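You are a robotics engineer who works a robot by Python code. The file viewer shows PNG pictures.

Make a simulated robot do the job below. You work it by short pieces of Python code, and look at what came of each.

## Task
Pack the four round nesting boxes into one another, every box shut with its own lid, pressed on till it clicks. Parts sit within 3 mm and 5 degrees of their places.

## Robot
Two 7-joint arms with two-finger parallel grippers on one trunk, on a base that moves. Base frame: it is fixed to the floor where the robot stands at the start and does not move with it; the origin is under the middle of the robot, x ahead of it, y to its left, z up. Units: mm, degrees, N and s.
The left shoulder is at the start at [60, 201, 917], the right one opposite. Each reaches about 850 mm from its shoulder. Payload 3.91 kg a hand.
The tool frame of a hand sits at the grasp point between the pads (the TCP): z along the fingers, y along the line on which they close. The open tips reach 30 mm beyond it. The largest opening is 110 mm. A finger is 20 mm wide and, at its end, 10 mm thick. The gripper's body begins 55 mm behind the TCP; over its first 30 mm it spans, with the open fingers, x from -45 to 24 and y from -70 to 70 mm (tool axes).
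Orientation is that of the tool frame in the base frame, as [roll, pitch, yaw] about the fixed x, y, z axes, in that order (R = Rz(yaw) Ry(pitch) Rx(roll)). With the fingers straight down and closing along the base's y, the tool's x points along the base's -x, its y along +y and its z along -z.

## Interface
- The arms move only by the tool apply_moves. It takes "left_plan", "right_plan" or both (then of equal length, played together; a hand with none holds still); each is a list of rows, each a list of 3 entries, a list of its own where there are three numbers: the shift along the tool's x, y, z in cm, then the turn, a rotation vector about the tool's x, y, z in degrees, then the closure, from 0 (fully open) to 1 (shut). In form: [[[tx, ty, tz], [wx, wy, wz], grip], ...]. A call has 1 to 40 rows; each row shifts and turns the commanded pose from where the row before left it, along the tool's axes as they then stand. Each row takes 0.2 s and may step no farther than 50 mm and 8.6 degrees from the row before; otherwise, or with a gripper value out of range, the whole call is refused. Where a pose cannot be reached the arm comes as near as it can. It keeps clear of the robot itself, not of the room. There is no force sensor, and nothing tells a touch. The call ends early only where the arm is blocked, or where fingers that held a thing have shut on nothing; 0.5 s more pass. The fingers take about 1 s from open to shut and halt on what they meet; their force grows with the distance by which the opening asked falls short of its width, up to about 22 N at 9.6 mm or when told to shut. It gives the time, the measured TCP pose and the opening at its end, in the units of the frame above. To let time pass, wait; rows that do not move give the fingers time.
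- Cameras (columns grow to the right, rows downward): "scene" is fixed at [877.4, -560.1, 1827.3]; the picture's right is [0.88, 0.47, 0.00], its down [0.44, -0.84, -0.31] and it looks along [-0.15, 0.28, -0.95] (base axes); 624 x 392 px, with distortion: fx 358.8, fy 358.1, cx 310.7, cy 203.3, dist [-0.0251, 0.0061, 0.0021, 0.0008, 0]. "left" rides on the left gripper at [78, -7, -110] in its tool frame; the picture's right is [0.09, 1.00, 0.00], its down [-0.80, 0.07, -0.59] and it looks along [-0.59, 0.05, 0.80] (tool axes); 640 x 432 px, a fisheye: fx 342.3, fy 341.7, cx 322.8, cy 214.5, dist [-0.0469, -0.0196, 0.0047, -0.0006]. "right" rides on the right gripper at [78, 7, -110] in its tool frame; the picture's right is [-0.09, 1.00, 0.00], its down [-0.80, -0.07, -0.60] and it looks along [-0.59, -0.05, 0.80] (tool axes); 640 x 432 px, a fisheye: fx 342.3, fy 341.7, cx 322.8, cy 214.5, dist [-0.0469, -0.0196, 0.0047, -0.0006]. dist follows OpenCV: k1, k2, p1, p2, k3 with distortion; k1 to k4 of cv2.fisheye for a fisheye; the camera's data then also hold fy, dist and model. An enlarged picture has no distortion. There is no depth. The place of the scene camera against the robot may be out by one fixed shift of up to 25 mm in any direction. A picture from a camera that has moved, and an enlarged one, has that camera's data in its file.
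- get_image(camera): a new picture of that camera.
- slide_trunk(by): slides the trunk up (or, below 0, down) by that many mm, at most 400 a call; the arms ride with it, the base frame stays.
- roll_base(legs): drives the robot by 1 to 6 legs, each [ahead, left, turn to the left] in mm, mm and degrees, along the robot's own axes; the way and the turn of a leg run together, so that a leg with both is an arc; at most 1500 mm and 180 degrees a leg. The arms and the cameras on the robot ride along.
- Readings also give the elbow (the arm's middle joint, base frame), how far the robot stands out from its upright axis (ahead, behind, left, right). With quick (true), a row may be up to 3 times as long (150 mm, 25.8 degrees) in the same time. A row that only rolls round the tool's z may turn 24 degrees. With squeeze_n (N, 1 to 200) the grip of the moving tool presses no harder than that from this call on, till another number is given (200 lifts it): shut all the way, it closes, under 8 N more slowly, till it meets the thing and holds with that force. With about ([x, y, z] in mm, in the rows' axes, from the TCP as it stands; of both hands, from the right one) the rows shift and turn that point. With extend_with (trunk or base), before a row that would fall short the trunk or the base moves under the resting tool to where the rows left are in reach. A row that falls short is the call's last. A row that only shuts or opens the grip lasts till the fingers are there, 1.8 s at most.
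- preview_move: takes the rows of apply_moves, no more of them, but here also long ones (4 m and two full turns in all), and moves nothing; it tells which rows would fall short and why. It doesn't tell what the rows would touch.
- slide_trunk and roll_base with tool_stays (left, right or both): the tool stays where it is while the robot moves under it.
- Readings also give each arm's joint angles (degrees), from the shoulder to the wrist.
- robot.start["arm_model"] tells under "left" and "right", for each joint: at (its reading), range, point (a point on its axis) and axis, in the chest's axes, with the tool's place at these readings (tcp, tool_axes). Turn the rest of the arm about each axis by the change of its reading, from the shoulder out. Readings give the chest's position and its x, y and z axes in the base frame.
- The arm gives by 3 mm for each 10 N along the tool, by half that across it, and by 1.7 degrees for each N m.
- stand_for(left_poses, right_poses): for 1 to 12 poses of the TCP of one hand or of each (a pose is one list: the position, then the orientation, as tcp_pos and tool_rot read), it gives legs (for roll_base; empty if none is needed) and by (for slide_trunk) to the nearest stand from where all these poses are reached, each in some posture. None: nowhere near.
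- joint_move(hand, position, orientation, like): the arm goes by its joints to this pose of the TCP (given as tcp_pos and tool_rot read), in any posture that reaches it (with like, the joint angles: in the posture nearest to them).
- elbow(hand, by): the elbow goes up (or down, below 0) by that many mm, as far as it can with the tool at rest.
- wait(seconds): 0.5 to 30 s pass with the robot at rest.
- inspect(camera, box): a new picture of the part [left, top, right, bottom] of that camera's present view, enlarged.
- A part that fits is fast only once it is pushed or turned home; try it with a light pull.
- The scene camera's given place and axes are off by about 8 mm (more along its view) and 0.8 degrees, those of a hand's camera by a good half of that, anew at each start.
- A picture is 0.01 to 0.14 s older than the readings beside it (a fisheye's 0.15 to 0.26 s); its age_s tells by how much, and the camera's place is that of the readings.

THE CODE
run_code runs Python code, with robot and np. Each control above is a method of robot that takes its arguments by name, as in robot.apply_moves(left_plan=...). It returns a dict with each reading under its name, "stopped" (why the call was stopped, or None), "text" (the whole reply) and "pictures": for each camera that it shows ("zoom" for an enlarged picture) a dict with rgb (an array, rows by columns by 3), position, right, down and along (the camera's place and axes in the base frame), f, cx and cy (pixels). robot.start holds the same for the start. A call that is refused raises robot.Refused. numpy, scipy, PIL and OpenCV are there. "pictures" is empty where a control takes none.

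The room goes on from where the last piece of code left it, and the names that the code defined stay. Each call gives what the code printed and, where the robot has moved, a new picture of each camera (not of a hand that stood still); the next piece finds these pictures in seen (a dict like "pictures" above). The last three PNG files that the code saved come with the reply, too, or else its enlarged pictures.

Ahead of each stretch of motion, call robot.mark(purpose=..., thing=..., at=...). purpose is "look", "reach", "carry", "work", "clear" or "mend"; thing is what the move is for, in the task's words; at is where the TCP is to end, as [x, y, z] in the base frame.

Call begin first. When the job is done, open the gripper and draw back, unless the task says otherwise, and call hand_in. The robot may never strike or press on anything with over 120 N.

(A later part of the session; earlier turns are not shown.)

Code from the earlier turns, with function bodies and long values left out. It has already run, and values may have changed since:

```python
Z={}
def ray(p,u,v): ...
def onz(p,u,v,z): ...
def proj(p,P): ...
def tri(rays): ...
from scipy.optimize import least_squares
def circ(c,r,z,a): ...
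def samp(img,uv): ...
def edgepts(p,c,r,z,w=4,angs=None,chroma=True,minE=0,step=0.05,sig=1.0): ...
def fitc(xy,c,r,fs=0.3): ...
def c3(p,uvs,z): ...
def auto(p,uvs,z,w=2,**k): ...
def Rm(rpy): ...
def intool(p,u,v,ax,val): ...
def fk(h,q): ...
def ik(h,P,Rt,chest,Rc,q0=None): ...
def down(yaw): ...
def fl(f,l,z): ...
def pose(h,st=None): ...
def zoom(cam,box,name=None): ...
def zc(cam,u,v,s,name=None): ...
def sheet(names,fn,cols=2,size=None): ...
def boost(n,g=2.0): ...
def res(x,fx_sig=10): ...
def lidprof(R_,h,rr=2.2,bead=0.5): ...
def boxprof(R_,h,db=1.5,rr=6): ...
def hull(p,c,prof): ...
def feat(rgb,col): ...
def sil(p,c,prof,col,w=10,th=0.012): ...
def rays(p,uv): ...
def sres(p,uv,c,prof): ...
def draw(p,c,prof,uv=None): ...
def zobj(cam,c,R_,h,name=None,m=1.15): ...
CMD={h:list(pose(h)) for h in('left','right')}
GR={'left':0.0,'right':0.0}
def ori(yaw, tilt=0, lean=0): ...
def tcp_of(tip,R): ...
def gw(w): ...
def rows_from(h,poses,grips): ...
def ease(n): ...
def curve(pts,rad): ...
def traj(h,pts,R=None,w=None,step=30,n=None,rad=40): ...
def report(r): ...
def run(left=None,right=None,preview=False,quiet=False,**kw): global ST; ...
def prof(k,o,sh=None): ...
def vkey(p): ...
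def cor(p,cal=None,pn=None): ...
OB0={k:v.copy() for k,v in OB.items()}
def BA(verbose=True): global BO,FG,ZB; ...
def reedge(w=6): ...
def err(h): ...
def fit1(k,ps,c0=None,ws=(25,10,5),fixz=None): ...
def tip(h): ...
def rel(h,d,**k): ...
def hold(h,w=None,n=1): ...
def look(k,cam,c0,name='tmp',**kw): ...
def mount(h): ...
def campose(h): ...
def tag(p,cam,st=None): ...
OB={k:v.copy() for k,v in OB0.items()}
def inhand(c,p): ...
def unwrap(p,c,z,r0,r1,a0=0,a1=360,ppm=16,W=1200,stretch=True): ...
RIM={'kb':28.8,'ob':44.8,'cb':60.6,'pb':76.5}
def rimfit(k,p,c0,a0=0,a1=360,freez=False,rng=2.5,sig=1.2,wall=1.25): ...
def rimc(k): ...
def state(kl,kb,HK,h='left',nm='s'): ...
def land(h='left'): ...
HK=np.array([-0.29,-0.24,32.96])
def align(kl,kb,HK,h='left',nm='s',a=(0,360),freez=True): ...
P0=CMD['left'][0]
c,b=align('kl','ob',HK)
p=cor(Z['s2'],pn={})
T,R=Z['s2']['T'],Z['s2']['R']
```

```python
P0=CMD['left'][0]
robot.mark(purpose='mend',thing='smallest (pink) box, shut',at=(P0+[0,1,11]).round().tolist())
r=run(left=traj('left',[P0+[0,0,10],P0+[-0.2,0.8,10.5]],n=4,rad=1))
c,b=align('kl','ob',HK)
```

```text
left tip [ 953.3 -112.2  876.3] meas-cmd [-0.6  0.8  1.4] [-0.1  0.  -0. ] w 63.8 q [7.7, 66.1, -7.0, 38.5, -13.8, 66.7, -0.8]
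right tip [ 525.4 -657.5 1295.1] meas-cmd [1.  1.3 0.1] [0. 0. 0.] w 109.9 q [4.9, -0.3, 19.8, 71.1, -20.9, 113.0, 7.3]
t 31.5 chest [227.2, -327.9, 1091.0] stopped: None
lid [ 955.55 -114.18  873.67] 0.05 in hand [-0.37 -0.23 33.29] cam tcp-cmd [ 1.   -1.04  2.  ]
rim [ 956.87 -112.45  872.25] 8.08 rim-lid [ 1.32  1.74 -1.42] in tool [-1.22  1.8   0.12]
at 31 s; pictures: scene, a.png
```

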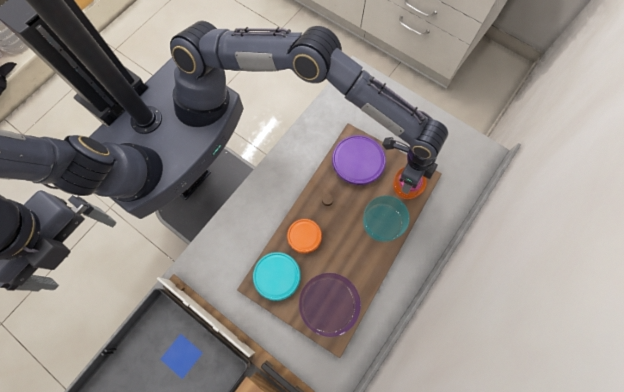

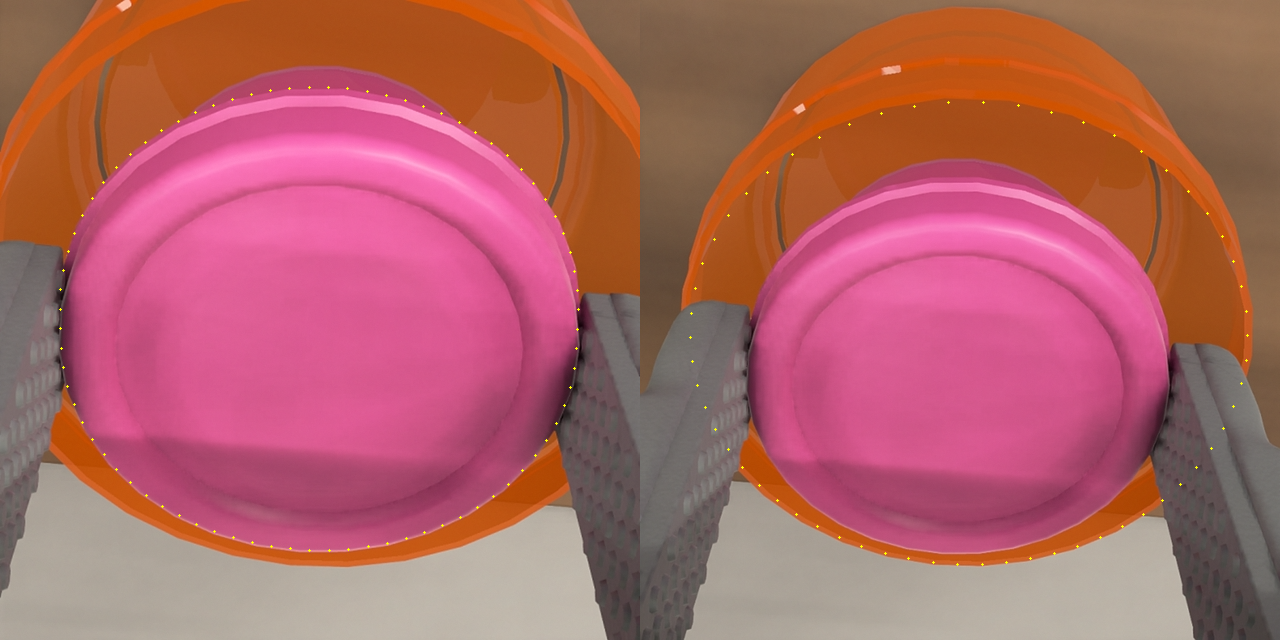

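```python
_rf=rimfit
def rimfit(k,p,c0,a0=0,a1=360,freez=False,**kw):
    if not freez: return _rf(k,p,c0,a0,a1,False,**kw)
    return max((_rf(k,p,np.array(c0)+[0,0,dz],a0,a1,True,**kw) for dz in(-2.5,-1.2,0,1.2,2.5)),key=lambda t:t[1])
c,b=align('kl','ob',HK)
sheet([unwrap(cor(Z['s2'],pn={}),b,b[2],39,51)],'b.png',1)
```

```text
lid [ 955.55 -114.18  873.67] 0.06 in hand [-0.37 -0.23 33.29] cam tcp-cmd [ 1.   -1.04  2.  ]
rim [ 955.25 -112.94  873.62] 10.08 rim-lid [-0.3   1.25 -0.06] in tool [ 0.37  1.23 -0.03]
at 31 s; pictures: a.png, b.png
```

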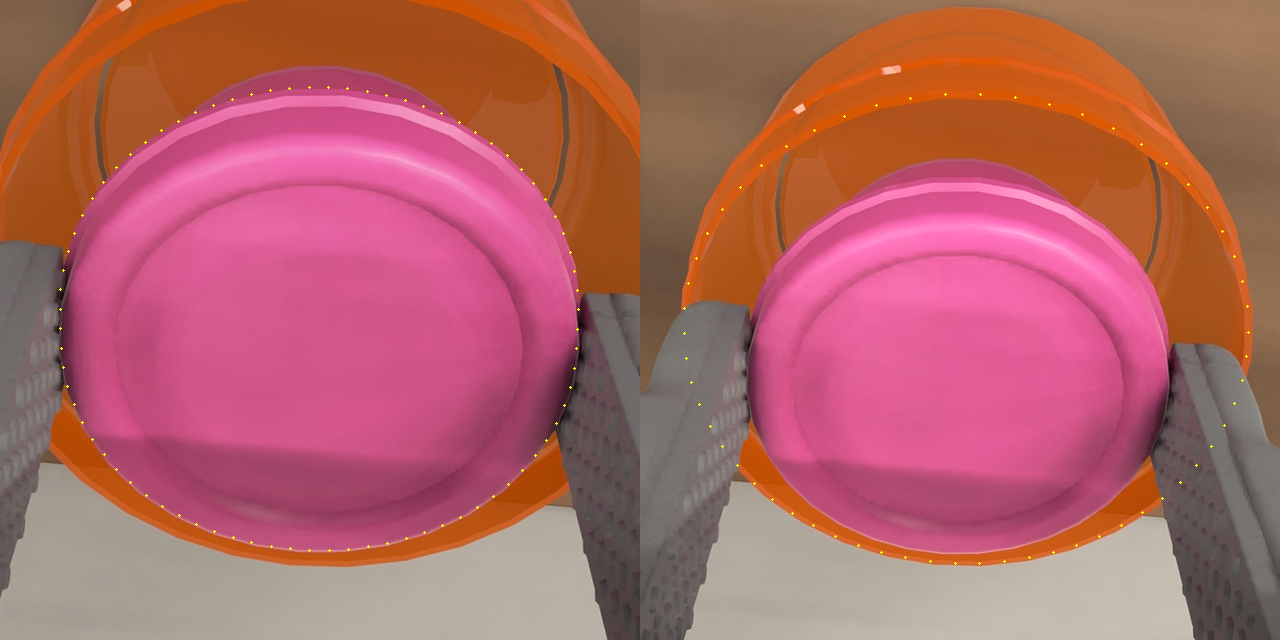

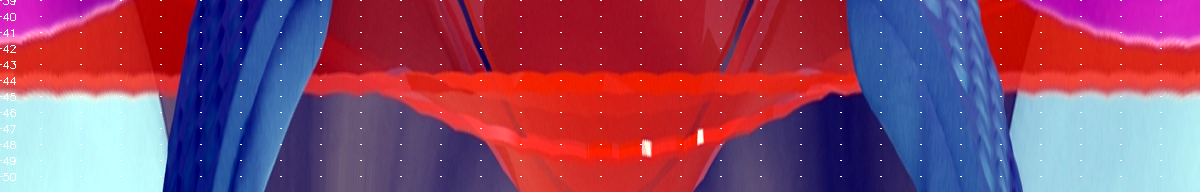

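```python
P0=CMD['left'][0]
r=run(left=traj('left',[P0+[0,0,1.5],P0+[-0.2,0.8,1.5]],n=3,rad=.3))
c,b=align('kl','ob',HK)
```

```text
left tip [ 953.5 -112.6  876.2] meas-cmd [-0.1 -0.4 -0.2] [-0.1  0.1 -0. ] w 63.8 q [7.8, 66.1, -7.0, 38.1, -13.7, 67.2, -0.9]
right tip [ 525.5 -657.3 1295. ] meas-cmd [1.1 1.5 0. ] [0. 0. 0.] w 109.9 q [5.0, -0.3, 19.8, 71.1, -20.9, 113.0, 7.3]
t 32.2 chest [227.3, -327.8, 1091.1] stopped: None
lid [ 954.38 -114.19  873.69] 0.07 in hand [-0.41 -0.23 33.38] cam tcp-cmd [ 0.07 -1.77  0.61]
rim [ 954.31 -113.31  873.24] 9.94 rim-lid [-0.07  0.88 -0.44] in tool [ 0.12  0.88 -0.01]
at 32 s; pictures: scene, a.png
```

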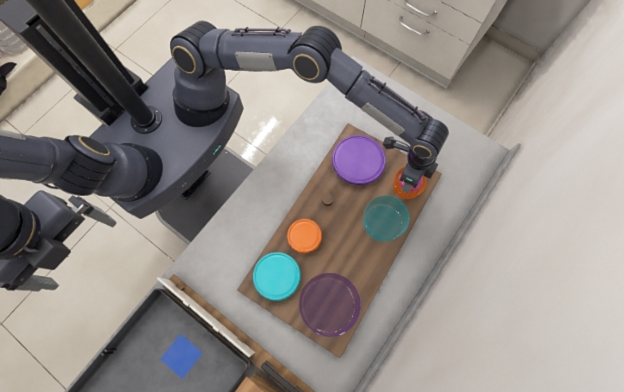

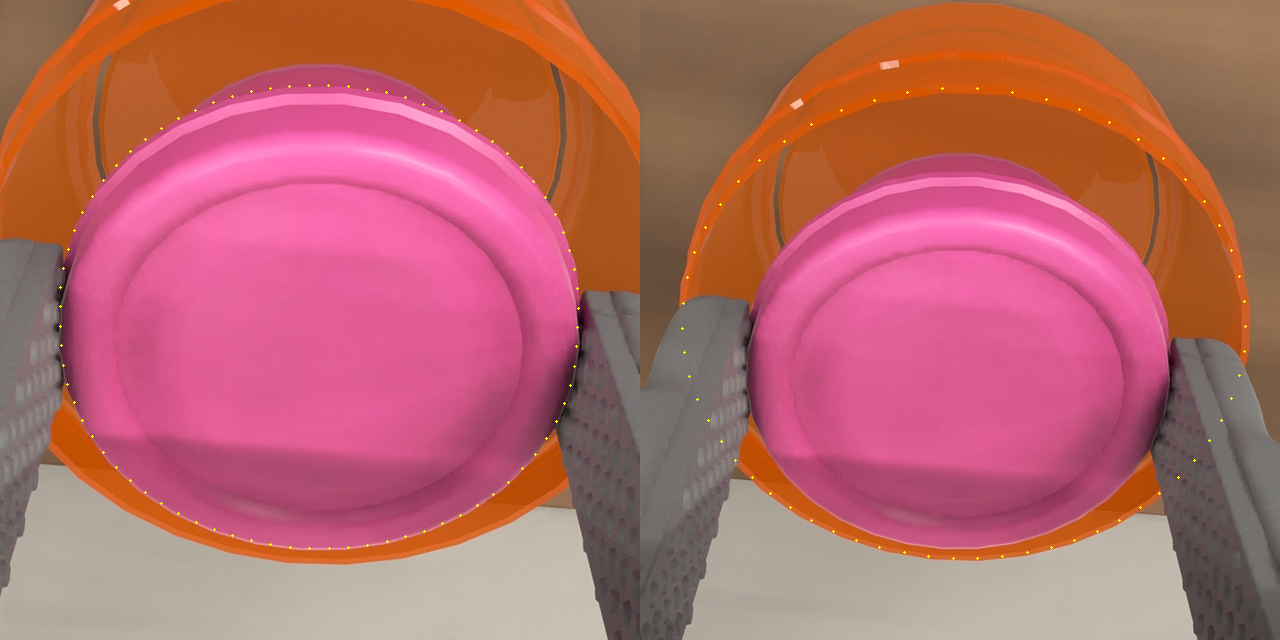

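```python
robot.mark(purpose='clear',thing='smallest (pink) box, shut',at=CMD['left'][0].round().tolist())
t=rel('left',[0,0.6,0],n=2,w=60)
t=(t[0]+[t[0][-1]]*2,t[1]+[gw(60),gw(64.5)])
r=run(left=t)
c,b=align('kl','ob',HK+[0,0,18])
```

```text
left tip [ 953.7 -110.7  878.6] meas-cmd [0.1 0.8 2.2] [0.  0.1 0. ] w 64.4 q [7.8, 66.0, -7.1, 38.1, -13.8, 67.2, -1.0]
right tip [ 525.5 -657.4 1295. ] meas-cmd [1.1 1.4 0. ] [0. 0. 0.] w 109.9 q [5.0, -0.3, 19.8, 71.2, -20.9, 113.0, 7.3]
t 33.7 chest [227.3, -327.8, 1091.1] stopped: None
lid [ 957.41 -112.26  853.33] 0.06 in hand [-0.49 -0.78 55.06] cam tcp-cmd [0.91 0.18 1.82]
rim [ 954.29 -112.63  872.92] 10.52 rim-lid [-3.12 -0.37 19.59] in tool [ 3.08 -0.53 -0.3 ]
at 34 s; pictures: scene, a.png
```

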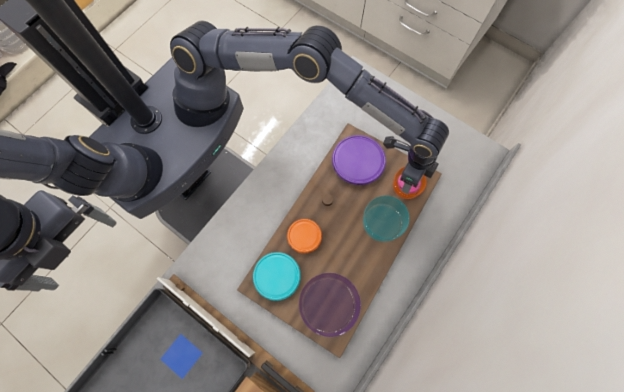

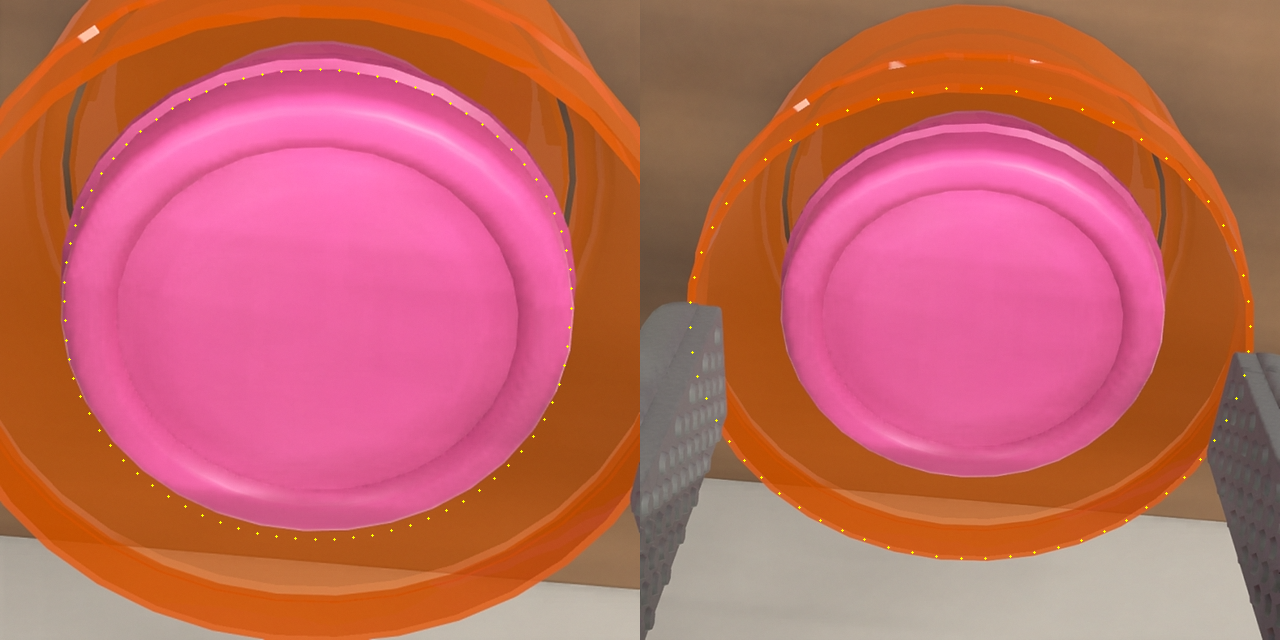

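```python
c,m,nn,im=look('kl','left',b-[0,0,20],'t1');print(c,m,nn,'lid-rim',c-b)
zobj('scene',rimc('ob'),48,0,'t2')
sheet([im,'t2'],'a.png');print(Z['s2']['age_s'],Z['t1']['age_s'])
sheet([robot.get_image(camera='left')['pictures']['left']['rgb']],'b.png',1)
```

```text
[ 955.04 -112.31  853.97] 0.08 [143] lid-rim [  0.75   0.32 -18.95]
0.184 0.184
at 34 s; pictures: a.png, b.png
```

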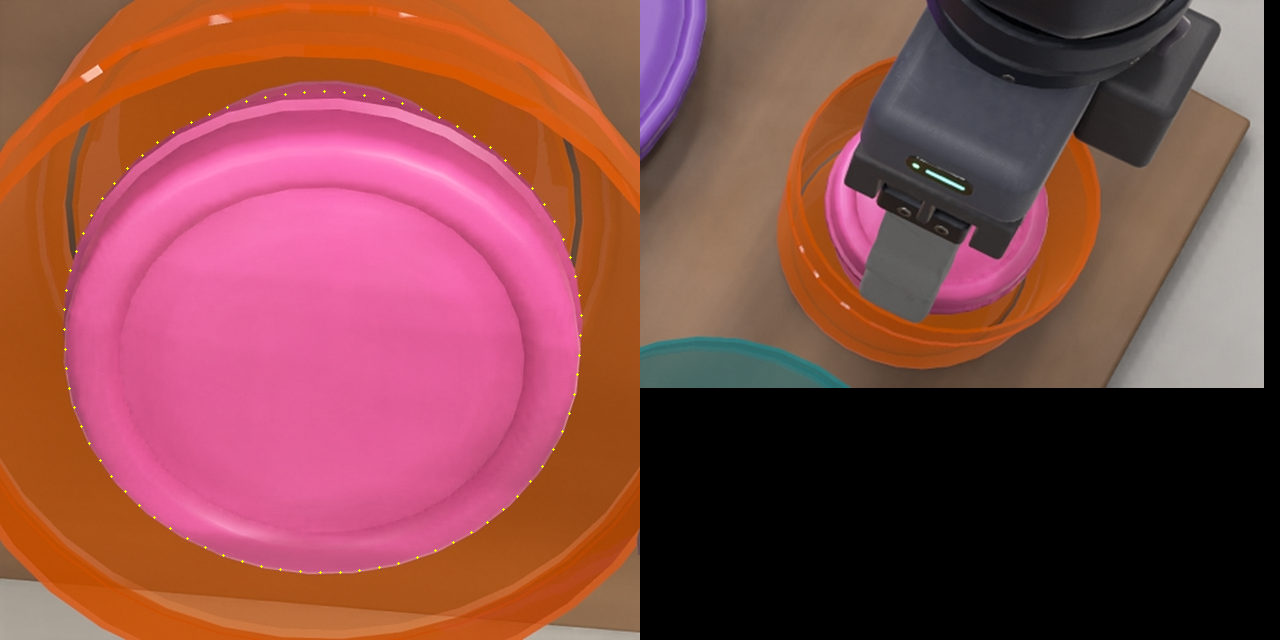

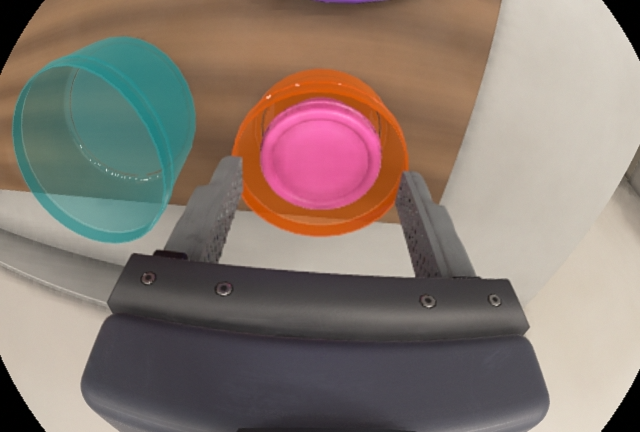

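```python
RO=ori(-25,3);HO=np.array([0,-0.25,38.1])
g=OB['ol'][:3]-RO@HO
robot.mark(purpose='reach',thing='lid of the orange box',at=g.round().tolist())
P0=CMD['left'][0];zt=P0[2]+45
t=traj('left',[[P0[0],P0[1],zt],[g[0],g[1],zt],g+[0,0,14]],RO,w=107,step=27,rad=35);t[1][0]=GR['left']
r=run(left=t)
def lookgrip(k,h,Ht,nm='g'):
    c,m,nn,im=look(k,h,OB[k][:3],nm);ih=inhand(c,Z[nm]);d=Z[nm]['R']@(ih-Ht);print(h,k,c,m,nn,'in hand',ih,'move',d);sheet([im],'a.png',1);return d
d=lookgrip('ol','left',HO)
```

```text
left tip [ 760.  -393.4  861.3] meas-cmd [ 1.2 -1.1  1.5] [-0.   0.   0.3] w 107.3 q [-22.8, 58.5, -4.0, 80.2, -21.4, 47.4, 19.4]
right tip [ 524.5 -659.2 1294.4] meas-cmd [ 0.1 -0.4 -0.6] [0. 0. 0.] w 109.9 q [5.0, -0.2, 19.8, 71.2, -20.9, 113.0, 7.3]
t 37.9 chest [226.9, -328.9, 1089.9] stopped: None
left ol [ 758.72 -393.99  836.23] 0.09 [160] in hand [ 1.71  0.11 54.66] move [ -0.65   0.67 -16.62]
at 38 s; pictures: scene, left, a.png
```

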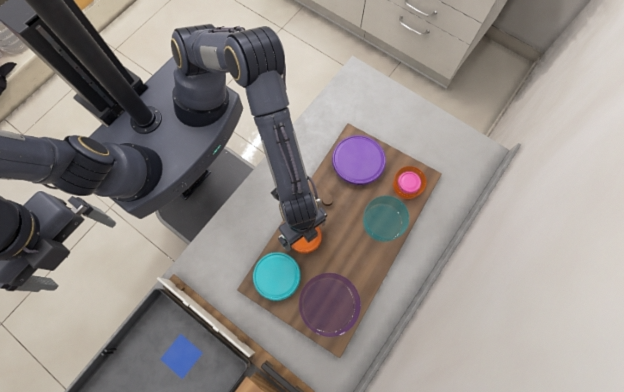

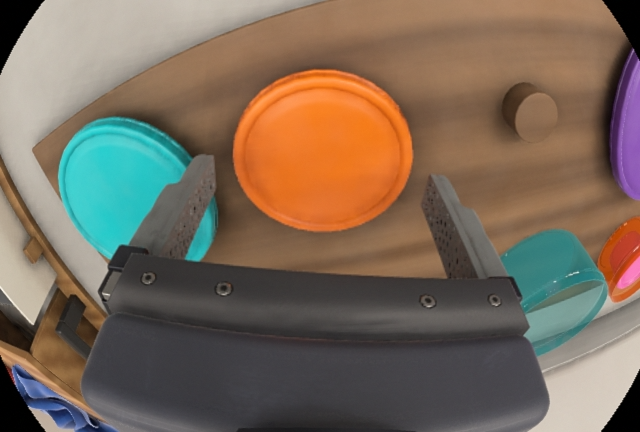

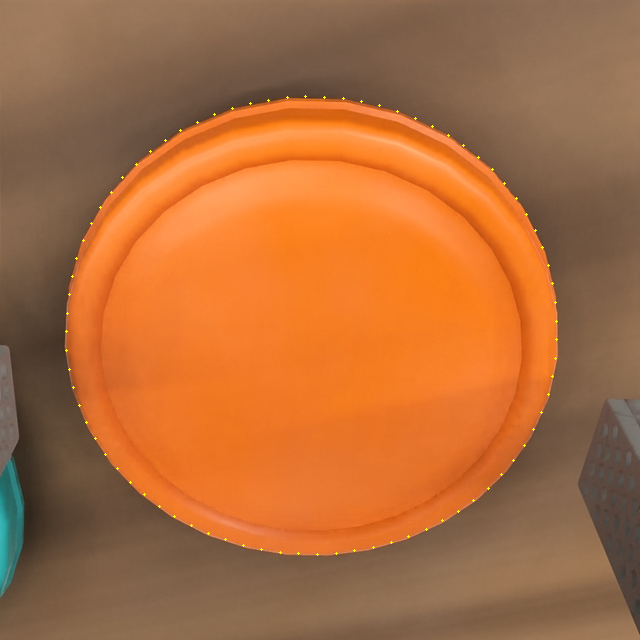

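```python
r=run(left=rel('left',[-0.5,0.5,-15.8],n=3))
d=lookgrip('ol','left',HO)
```

```text
left tip [ 758.1 -392.4  844.6] meas-cmd [-0.2 -0.6  0.6] [-0.   0.   0.3] w 107.3 q [-22.3, 60.2, -4.4, 80.3, -21.6, 45.5, 19.6]
right tip [ 524.5 -659.2 1294.4] meas-cmd [ 0.1 -0.4 -0.6] [0. 0. 0.] w 109.9 q [5.0, -0.2, 19.8, 71.2, -20.9, 113.0, 7.3]
t 39.0 chest [226.9, -328.8, 1089.9] stopped: None
left ol [ 758.18 -394.23  837.64] 0.08 [160] in hand [ 0.5  -0.97 38.36] move [-0.74 -0.45 -0.28]
at 39 s; pictures: scene, left, a.png
```

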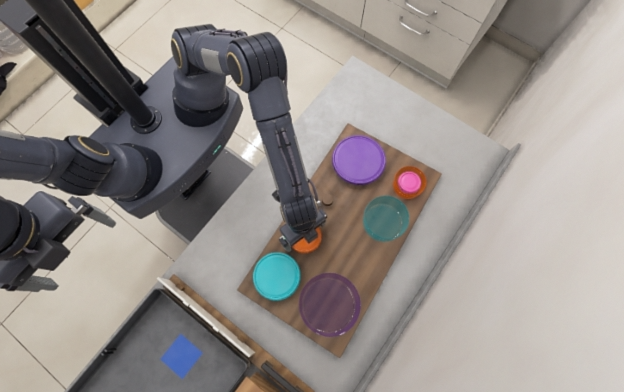

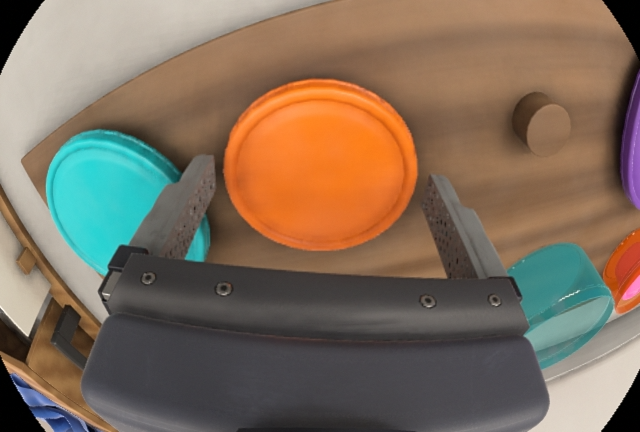

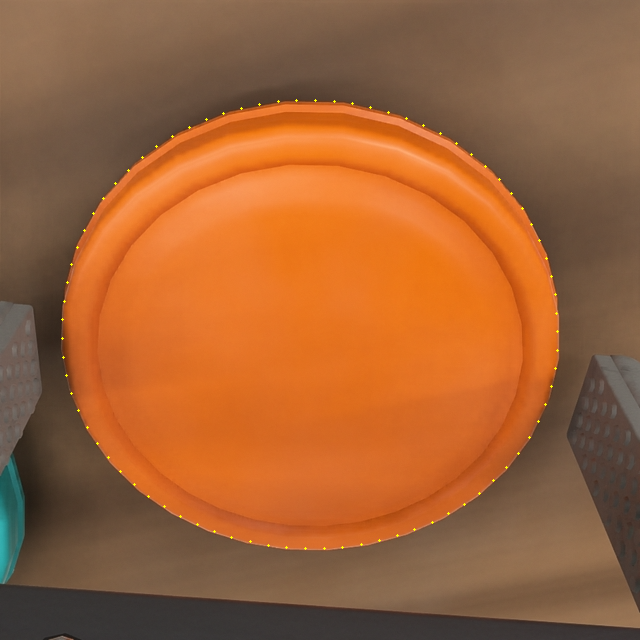

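```python
t=rel('left',[-0.5,-0.3,-1.2],n=1,w=101)
t=(t[0]+[t[0][-1]],t[1]+[gw(83)])
r=run(left=t)
d=lookgrip('ol','left',HO)
for k in('ob','kl'):
    pass
z=zobj('scene',rimc('ob'),48,0,'t2');p=cor(z);b,sc=rimfit('ob',p,rimc('ob'));c,m,nn=fit1('kl',[p],b-[0,0,19],fixz=b[2]-19);print(b,b-rimc('ob'),c-b,m)
print(rimfit('ob',cor(Z['ob_1s']),rimc('ob'))[0]-rimc('ob'))
```

```text
left tip [ 758.8 -392.3  843.5] meas-cmd [ 1.  -0.2  0.7] [ 0.  -0.   0.2] w 95.9 q [-22.4, 60.3, -4.4, 80.4, -21.6, 45.4, 19.7]
right tip [ 524.5 -659.2 1294.4] meas-cmd [ 0.1 -0.4 -0.6] [0. 0. 0.] w 109.9 q [5.0, -0.2, 19.8, 71.2, -20.9, 113.0, 7.3]
t 39.6 chest [226.9, -328.8, 1089.9] stopped: None
left ol [ 758.97 -393.4   836.47] 0.08 [160] in hand [ 0.01 -0.11 36.79] move [-0.01  0.16  1.31]
[ 954.14 -112.9   872.49] [-1.59  1.03  0.  ] [  0.27   0.96 -19.  ] 0.07
[-0.04  0.17  0.  ]
at 40 s; pictures: scene, left, a.png
```

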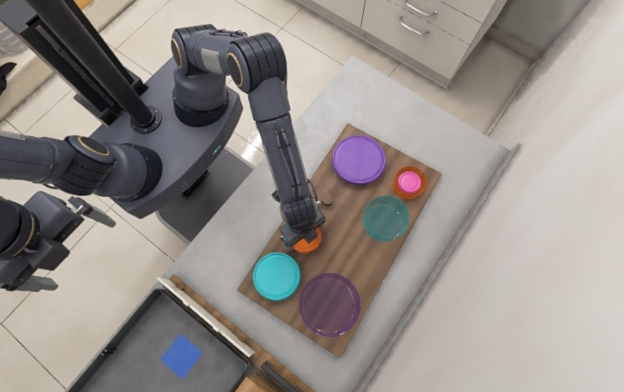

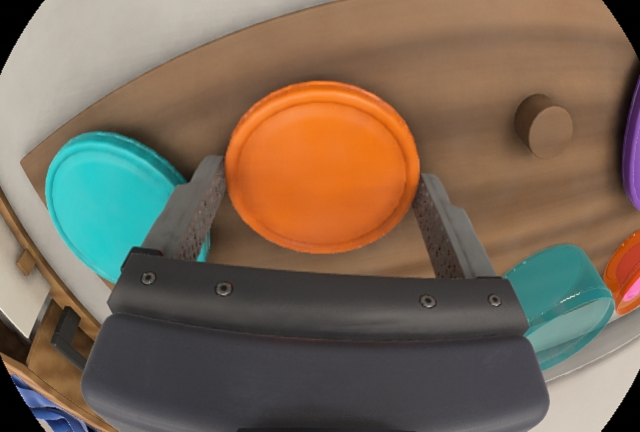

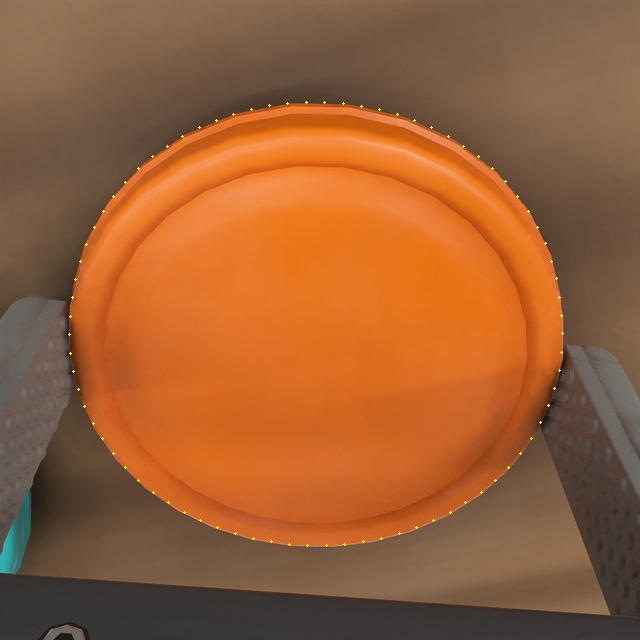

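```python
OB['ob'][:2]=[954.2,-113.0];HO=np.array([0,-0.11,36.8]);RO2=ori(-3,3)
g=rimc('ob')-RO2@HO
robot.mark(purpose='carry',thing='lid of the orange box',at=g.round().tolist())
P0=CMD['left'][0];zt=g[2]+38
t=traj('left',[[P0[0],P0[1],zt],[g[0],g[1],zt],g+[0,0,14]],RO2,step=23,rad=30)
run(left=t,preview=True)
r=run(left=t)
c,b=align('ol','ob',HO,a=(115,240),freez=False)
def landm(k,h='left',a=(0,360)):
    z=zobj(h,rimc(k),RIM[k],0,'lm',m=0.9);q,sc=rimfit(k,cor(z,pn={}),rimc(k),*a,freez=True);print('landmark',k,q-rimc(k),sc);return q-rimc(k)
e=landm('cb')
```

```text
every row is in reach
left tip [ 954.  -113.   894.4] meas-cmd [ 0.2 -0.1  1.2] [-0.1  0.1  0.1] w 95.8 q [7.7, 67.6, -6.6, 31.8, -13.7, 74.4, -1.5]
right tip [ 524.2 -656.7 1295.2] meas-cmd [-0.2  2.1  0.2] [0. 0. 0.] w 109.9 q [5.0, -0.3, 19.8, 71.2, -20.9, 113.0, 7.3]
t 44.2 chest [228.8, -326.6, 1091.9] stopped: None
lid [ 953.27 -111.04  888.6 ] 0.11 in hand [ 0.3  -0.23 36.51] cam tcp-cmd [-0.58  2.13  1.84]
rim [ 953.29 -112.07  872.49] 9.28 rim-lid [  0.02  -1.03 -16.11] in tool [-0.07 -1.03  0.01]
landmark cb [-0.97  1.66  0.93] 9.12
at 44 s; pictures: scene, left, a.png
```

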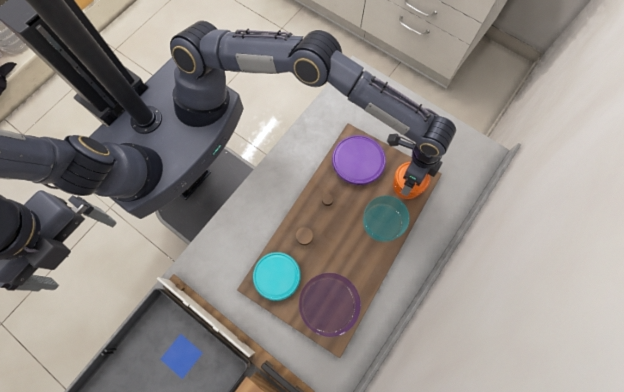

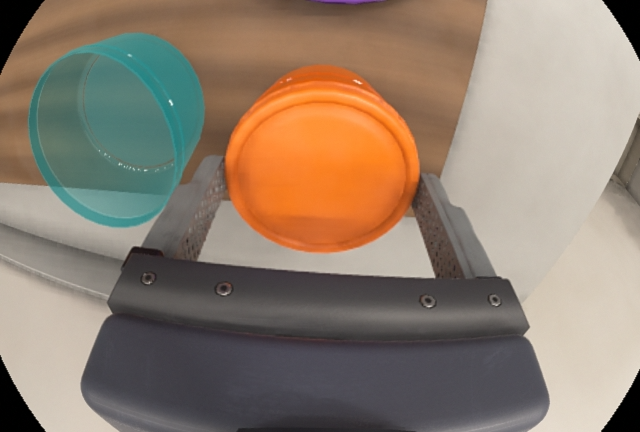

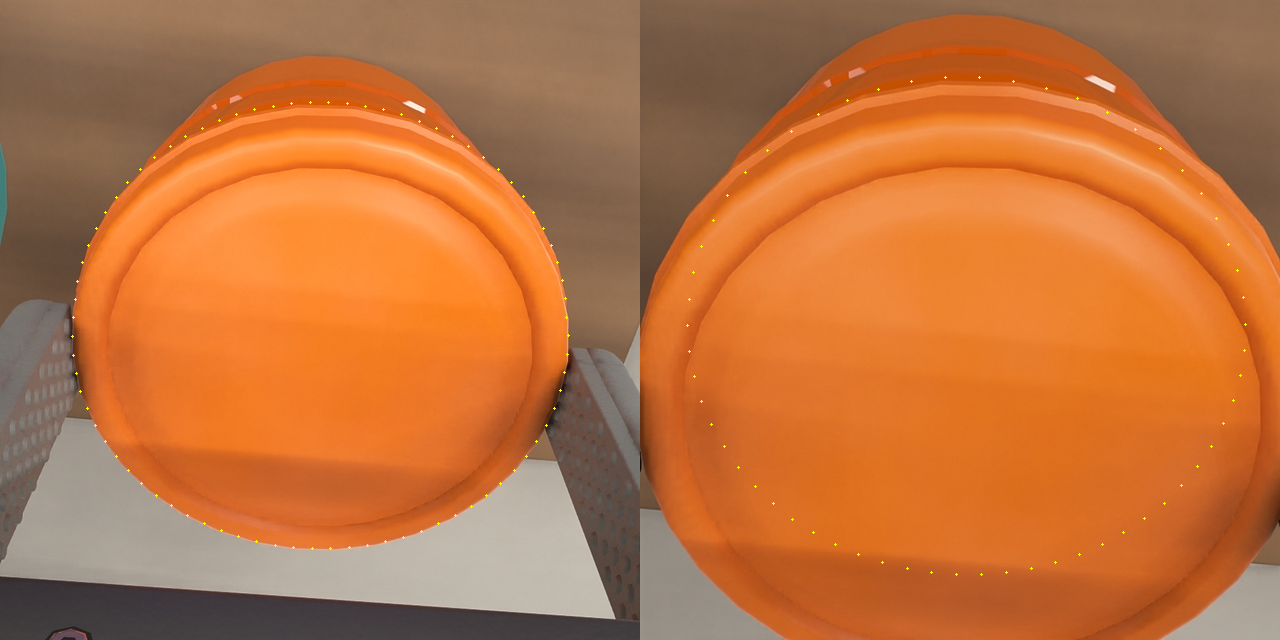

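```python
def footfit(k,p,c0,a0,a1,w=12):
    pr=prof(k,OB[k])[2:];c=np.array(c0,float)
    for ww in(w,5):
        E=sil(p,c,pr,k[0],ww);o,d=rays(p,E);xy=o[:2]+d[:,:2]*((c[2]+4-o[2])/d[:,2:3])-c[:2];an=np.degrees(np.arctan2(xy[:,1],xy[:,0]));E=E[(an-a0)%360<a1-a0]
        s=least_squares(lambda q:sres(p,E,[*q,c[2]],pr),c[:2],loss='cauchy',f_scale=.3);c[:2]=s.x
    return c,len(E)
p=cor(Z['s2'],pn={});print(footfit('ob',p,OB['ob'][:3]+e,140,215),c)
z=zobj('scene',rimc('ob'),52,0,'t2');ps=cor(z);print(fit1('ol',[ps],c-e,fixz=(c-e)[2],ws=(8,4)))
sheet([draw(ps,c-e,prof('ol',OB['ol']))],'a.png',1)
```

```text
(array([ 952.83, -111.78,  825.66]), 37) [ 953.27 -111.04  888.6 ]
(array([ 954.11, -112.18,  887.67]), 0.09, [86])
at 44 s; pictures: a.png
```

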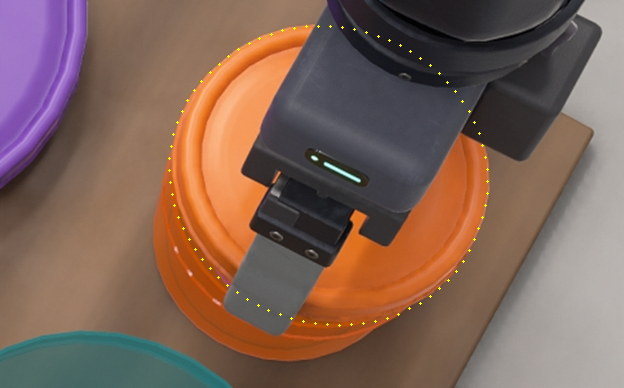

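```python
P0=CMD['left'][0]
r=run(left=traj('left',[P0+[-0.1,-0.4,-7],P0+[-0.1,-0.4,-18.5]],n=6,rad=3))
c=state('ol','ob',HO);e=landm('cb');print(c-e)
```

```text
left tip [ 952.8 -113.2  879.1] meas-cmd [-0.9  0.1  4.4] [0.  0.1 0.1] w 95.8 q [8.0, 68.8, -6.7, 32.5, -13.8, 72.6, -1.3]
right tip [ 523.9 -656.8 1295.3] meas-cmd [-0.5  2.   0.3] [0. 0. 0.] w 109.9 q [5.0, -0.3, 19.8, 71.2, -20.9, 113.0, 7.3]
t 45.6 chest [228.5, -326.7, 1092.0] stopped: None
lid [ 953.95 -112.75  872.18] 0.08 in hand [ 0.11 -0.17 36.66] cam tcp-cmd [-0.04  0.66  4.05]
landmark cb [-0.29  1.37  0.06] 9.04
[ 954.24 -114.12  872.12]
at 46 s; pictures: scene, left, a.png
```

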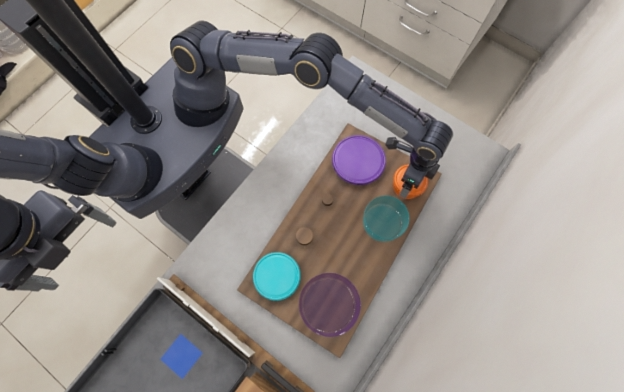

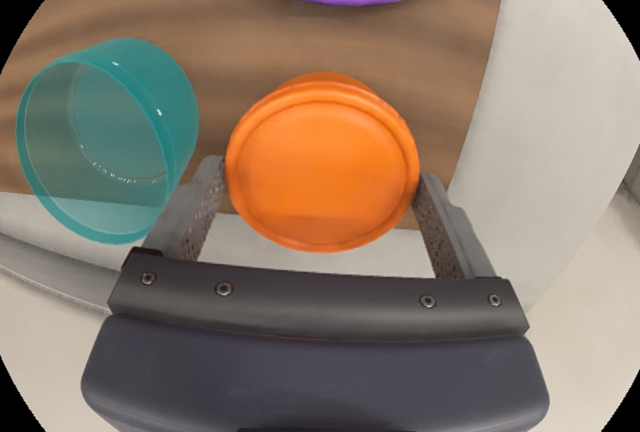

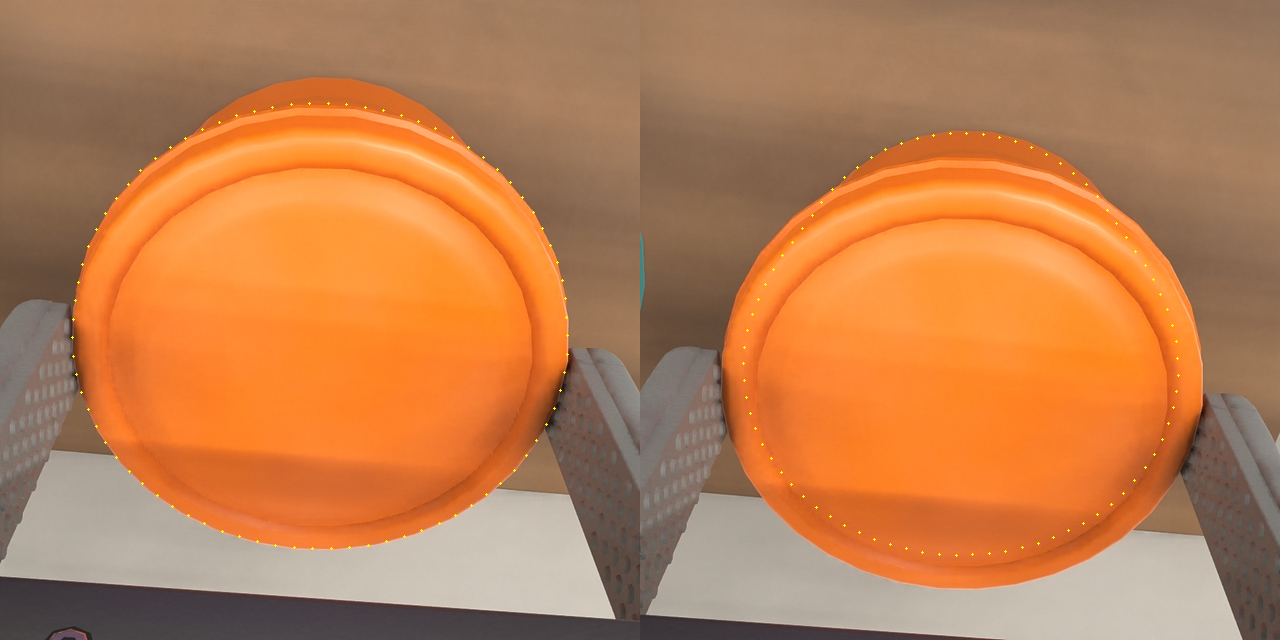

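```python
p=cor(Z['s2'],pn={});ft,_=footfit('ob',p,OB['ob'][:3]+e,145,210);print('foot-lid',ft-c)
z=zobj('scene',rimc('ob'),52,0,'t2');ps=cor(z);print(fit1('ol',[ps],c-e,fixz=872.3,ws=(8,4)),footfit('ob',ps,OB['ob'][:3],215,300),footfit('ob',cor(Z['ob_1s']),OB0['ob'][:3],215,300)[0]-OB0['ob'][:3])
z=zobj('right',OB['ob'][:3],52,55,'t3');pr_=cor(z);cr=fit1('ol',[pr_],c-e,fixz=872.3,ws=(14,8,4));fr=footfit('ob',pr_,OB['ob'][:3],170,280);print(cr,fr,fr[0]-cr[0], footfit('ob',cor(Z['ob_1r']),OB0['ob'][:3],170,280)[0]-rimfit('ob',cor(Z['ob_1r']),np.r_[OB0['ob'][:2],872.5])[0])
sheet([draw(ps,c-e,prof('ol',OB['ol'])),draw(pr_,cr[0],prof('ol',OB['ol']))],'a.png')
```

```text
foot-lid [ -0.24   0.76 -47.39]
(array([ 953.85, -113.85,  872.3 ]), 0.13, [104]) (array([ 953.99, -112.79,  824.73]), 38) [-0.1   0.08  0.  ]
(array([ 953.62, -111.3 ,  872.3 ]), 0.06, [81]) (array([ 953.38, -111.16,  824.73]), 51) [ -0.24   0.13 -47.57] [ -0.29  -0.41 -47.77]
at 46 s; pictures: a.png
```

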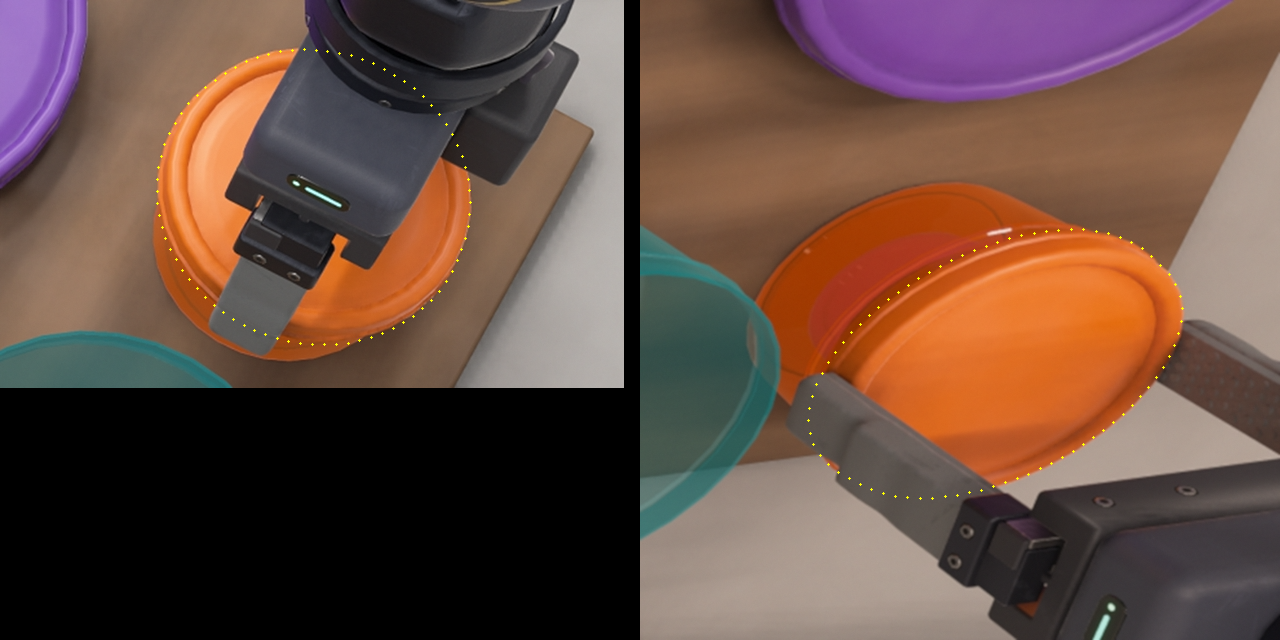

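```python
P0=CMD['left'][0];R_=CMD['left'][1]
robot.mark(purpose='mend',thing='lid of the orange box',at=(P0+[0,0.8,0]).round().tolist())
def pts(h,ds,w=None):
    P0,R_=CMD[h];return ([(P0+np.array(d,float),R_) for d in ds],[GR[h] if w is None else gw(w)]*len(ds))
r=run(left=pts('left',[[0,0,3],[0,0,5.5],[0,0.8,5.5],[0,0.8,3.5],[0,0.8,1.5],[0,0.8,0]]))
c=state('ol','ob',HO);e=landm('cb');print(c-e);print(footfit('ob',cor(Z['s2'],pn={}),OB['ob'][:3]+e,145,210)[0]-c)
```

```text
left tip [ 953.1 -111.9  877.6] meas-cmd [-0.6  0.6  2.9] [-0.1  0.1  0.1] w 95.8 q [8.1, 68.8, -6.7, 32.3, -13.7, 72.6, -1.5]
right tip [ 523.8 -656.9 1295.3] meas-cmd [-0.6  1.9  0.3] [0. 0. 0.] w 109.9 q [5.0, -0.3, 19.8, 71.2, -20.9, 113.0, 7.3]
t 46.9 chest [228.5, -326.7, 1092.0] stopped: None
lid [ 955.13 -112.97  872.96] 0.09 in hand [ 0.12 -0.16 36.63] cam tcp-cmd [ 1.13 -0.35  4.8 ]
landmark cb [0.8  0.44 0.71] 9.44
[ 954.33 -113.41  872.25]
[ -0.4   -0.04 -47.52]
at 47 s; pictures: scene, a.png
```

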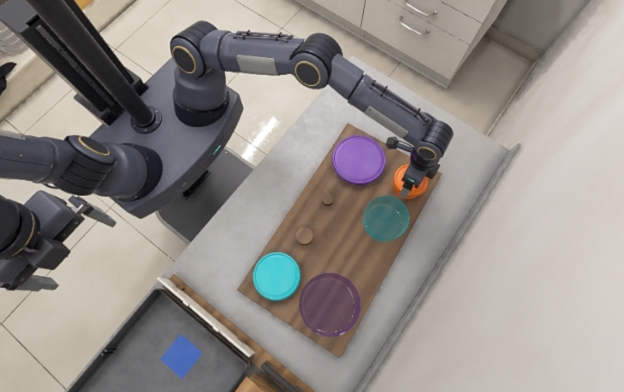

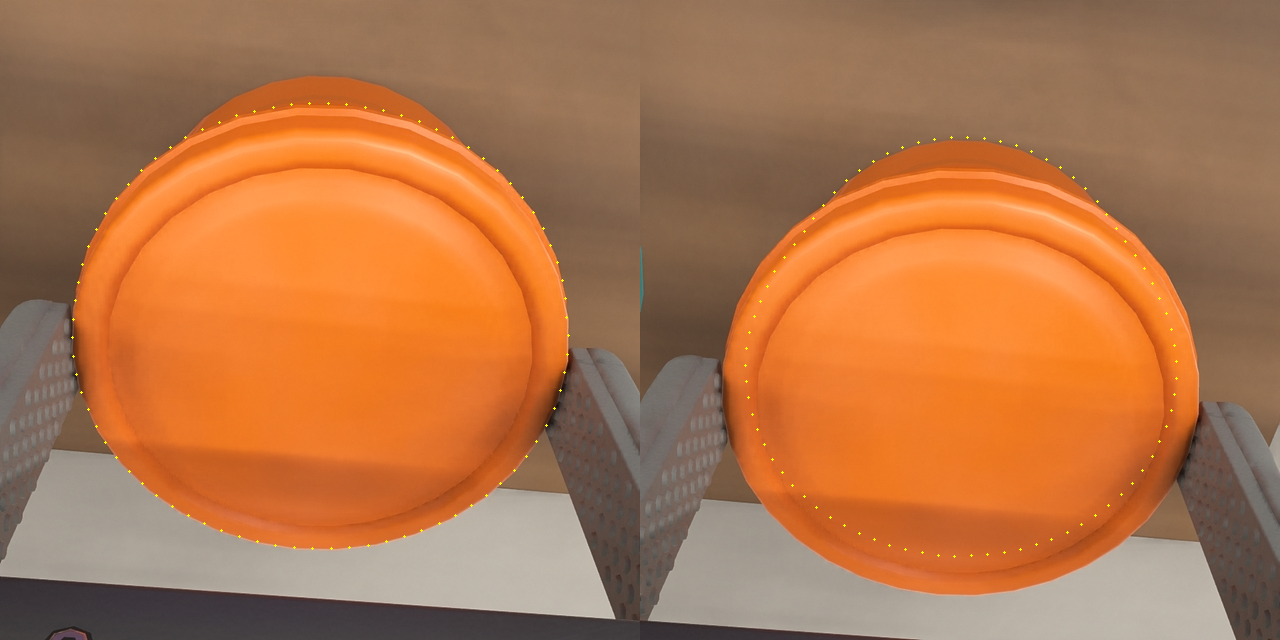

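```python
robot.mark(purpose='work',thing='lid of the orange box',at=(CMD['left'][0]+[0,0,-3]).round().tolist())
r=run(left=rel('left',[0,0,-8],n=4))
c=state('ol','ob',HO);e=landm('cb');print(c-e);print(footfit('ob',cor(Z['s2'],pn={}),OB['ob'][:3]+e,150,205)[0]-c)
```

```text
left tip [ 954.5 -112.8  874. ] meas-cmd [ 0.6 -0.2  7.2] [-0.3 -0.3  0.1] w 95.8 q [8.3, 69.4, -6.6, 31.7, -13.6, 72.5, -1.5]
right tip [ 524.6 -657.7 1295.2] meas-cmd [0.2 1.1 0.2] [0. 0. 0.] w 109.9 q [5.0, -0.2, 19.8, 71.2, -21.0, 112.9, 7.3]
t 47.9 chest [227.2, -327.9, 1092.0] stopped: None
lid [ 952.84 -112.99  867.5 ] 0.35 in hand [ 1.62 -0.11 37.88] cam tcp-cmd [ 0.22 -0.4   8.67]
landmark cb [-1.01  0.83  0.19] 9.56
[ 953.84 -113.82  867.3 ]
[  0.63   0.06 -42.58]
at 48 s; pictures: scene, left, a.png
```

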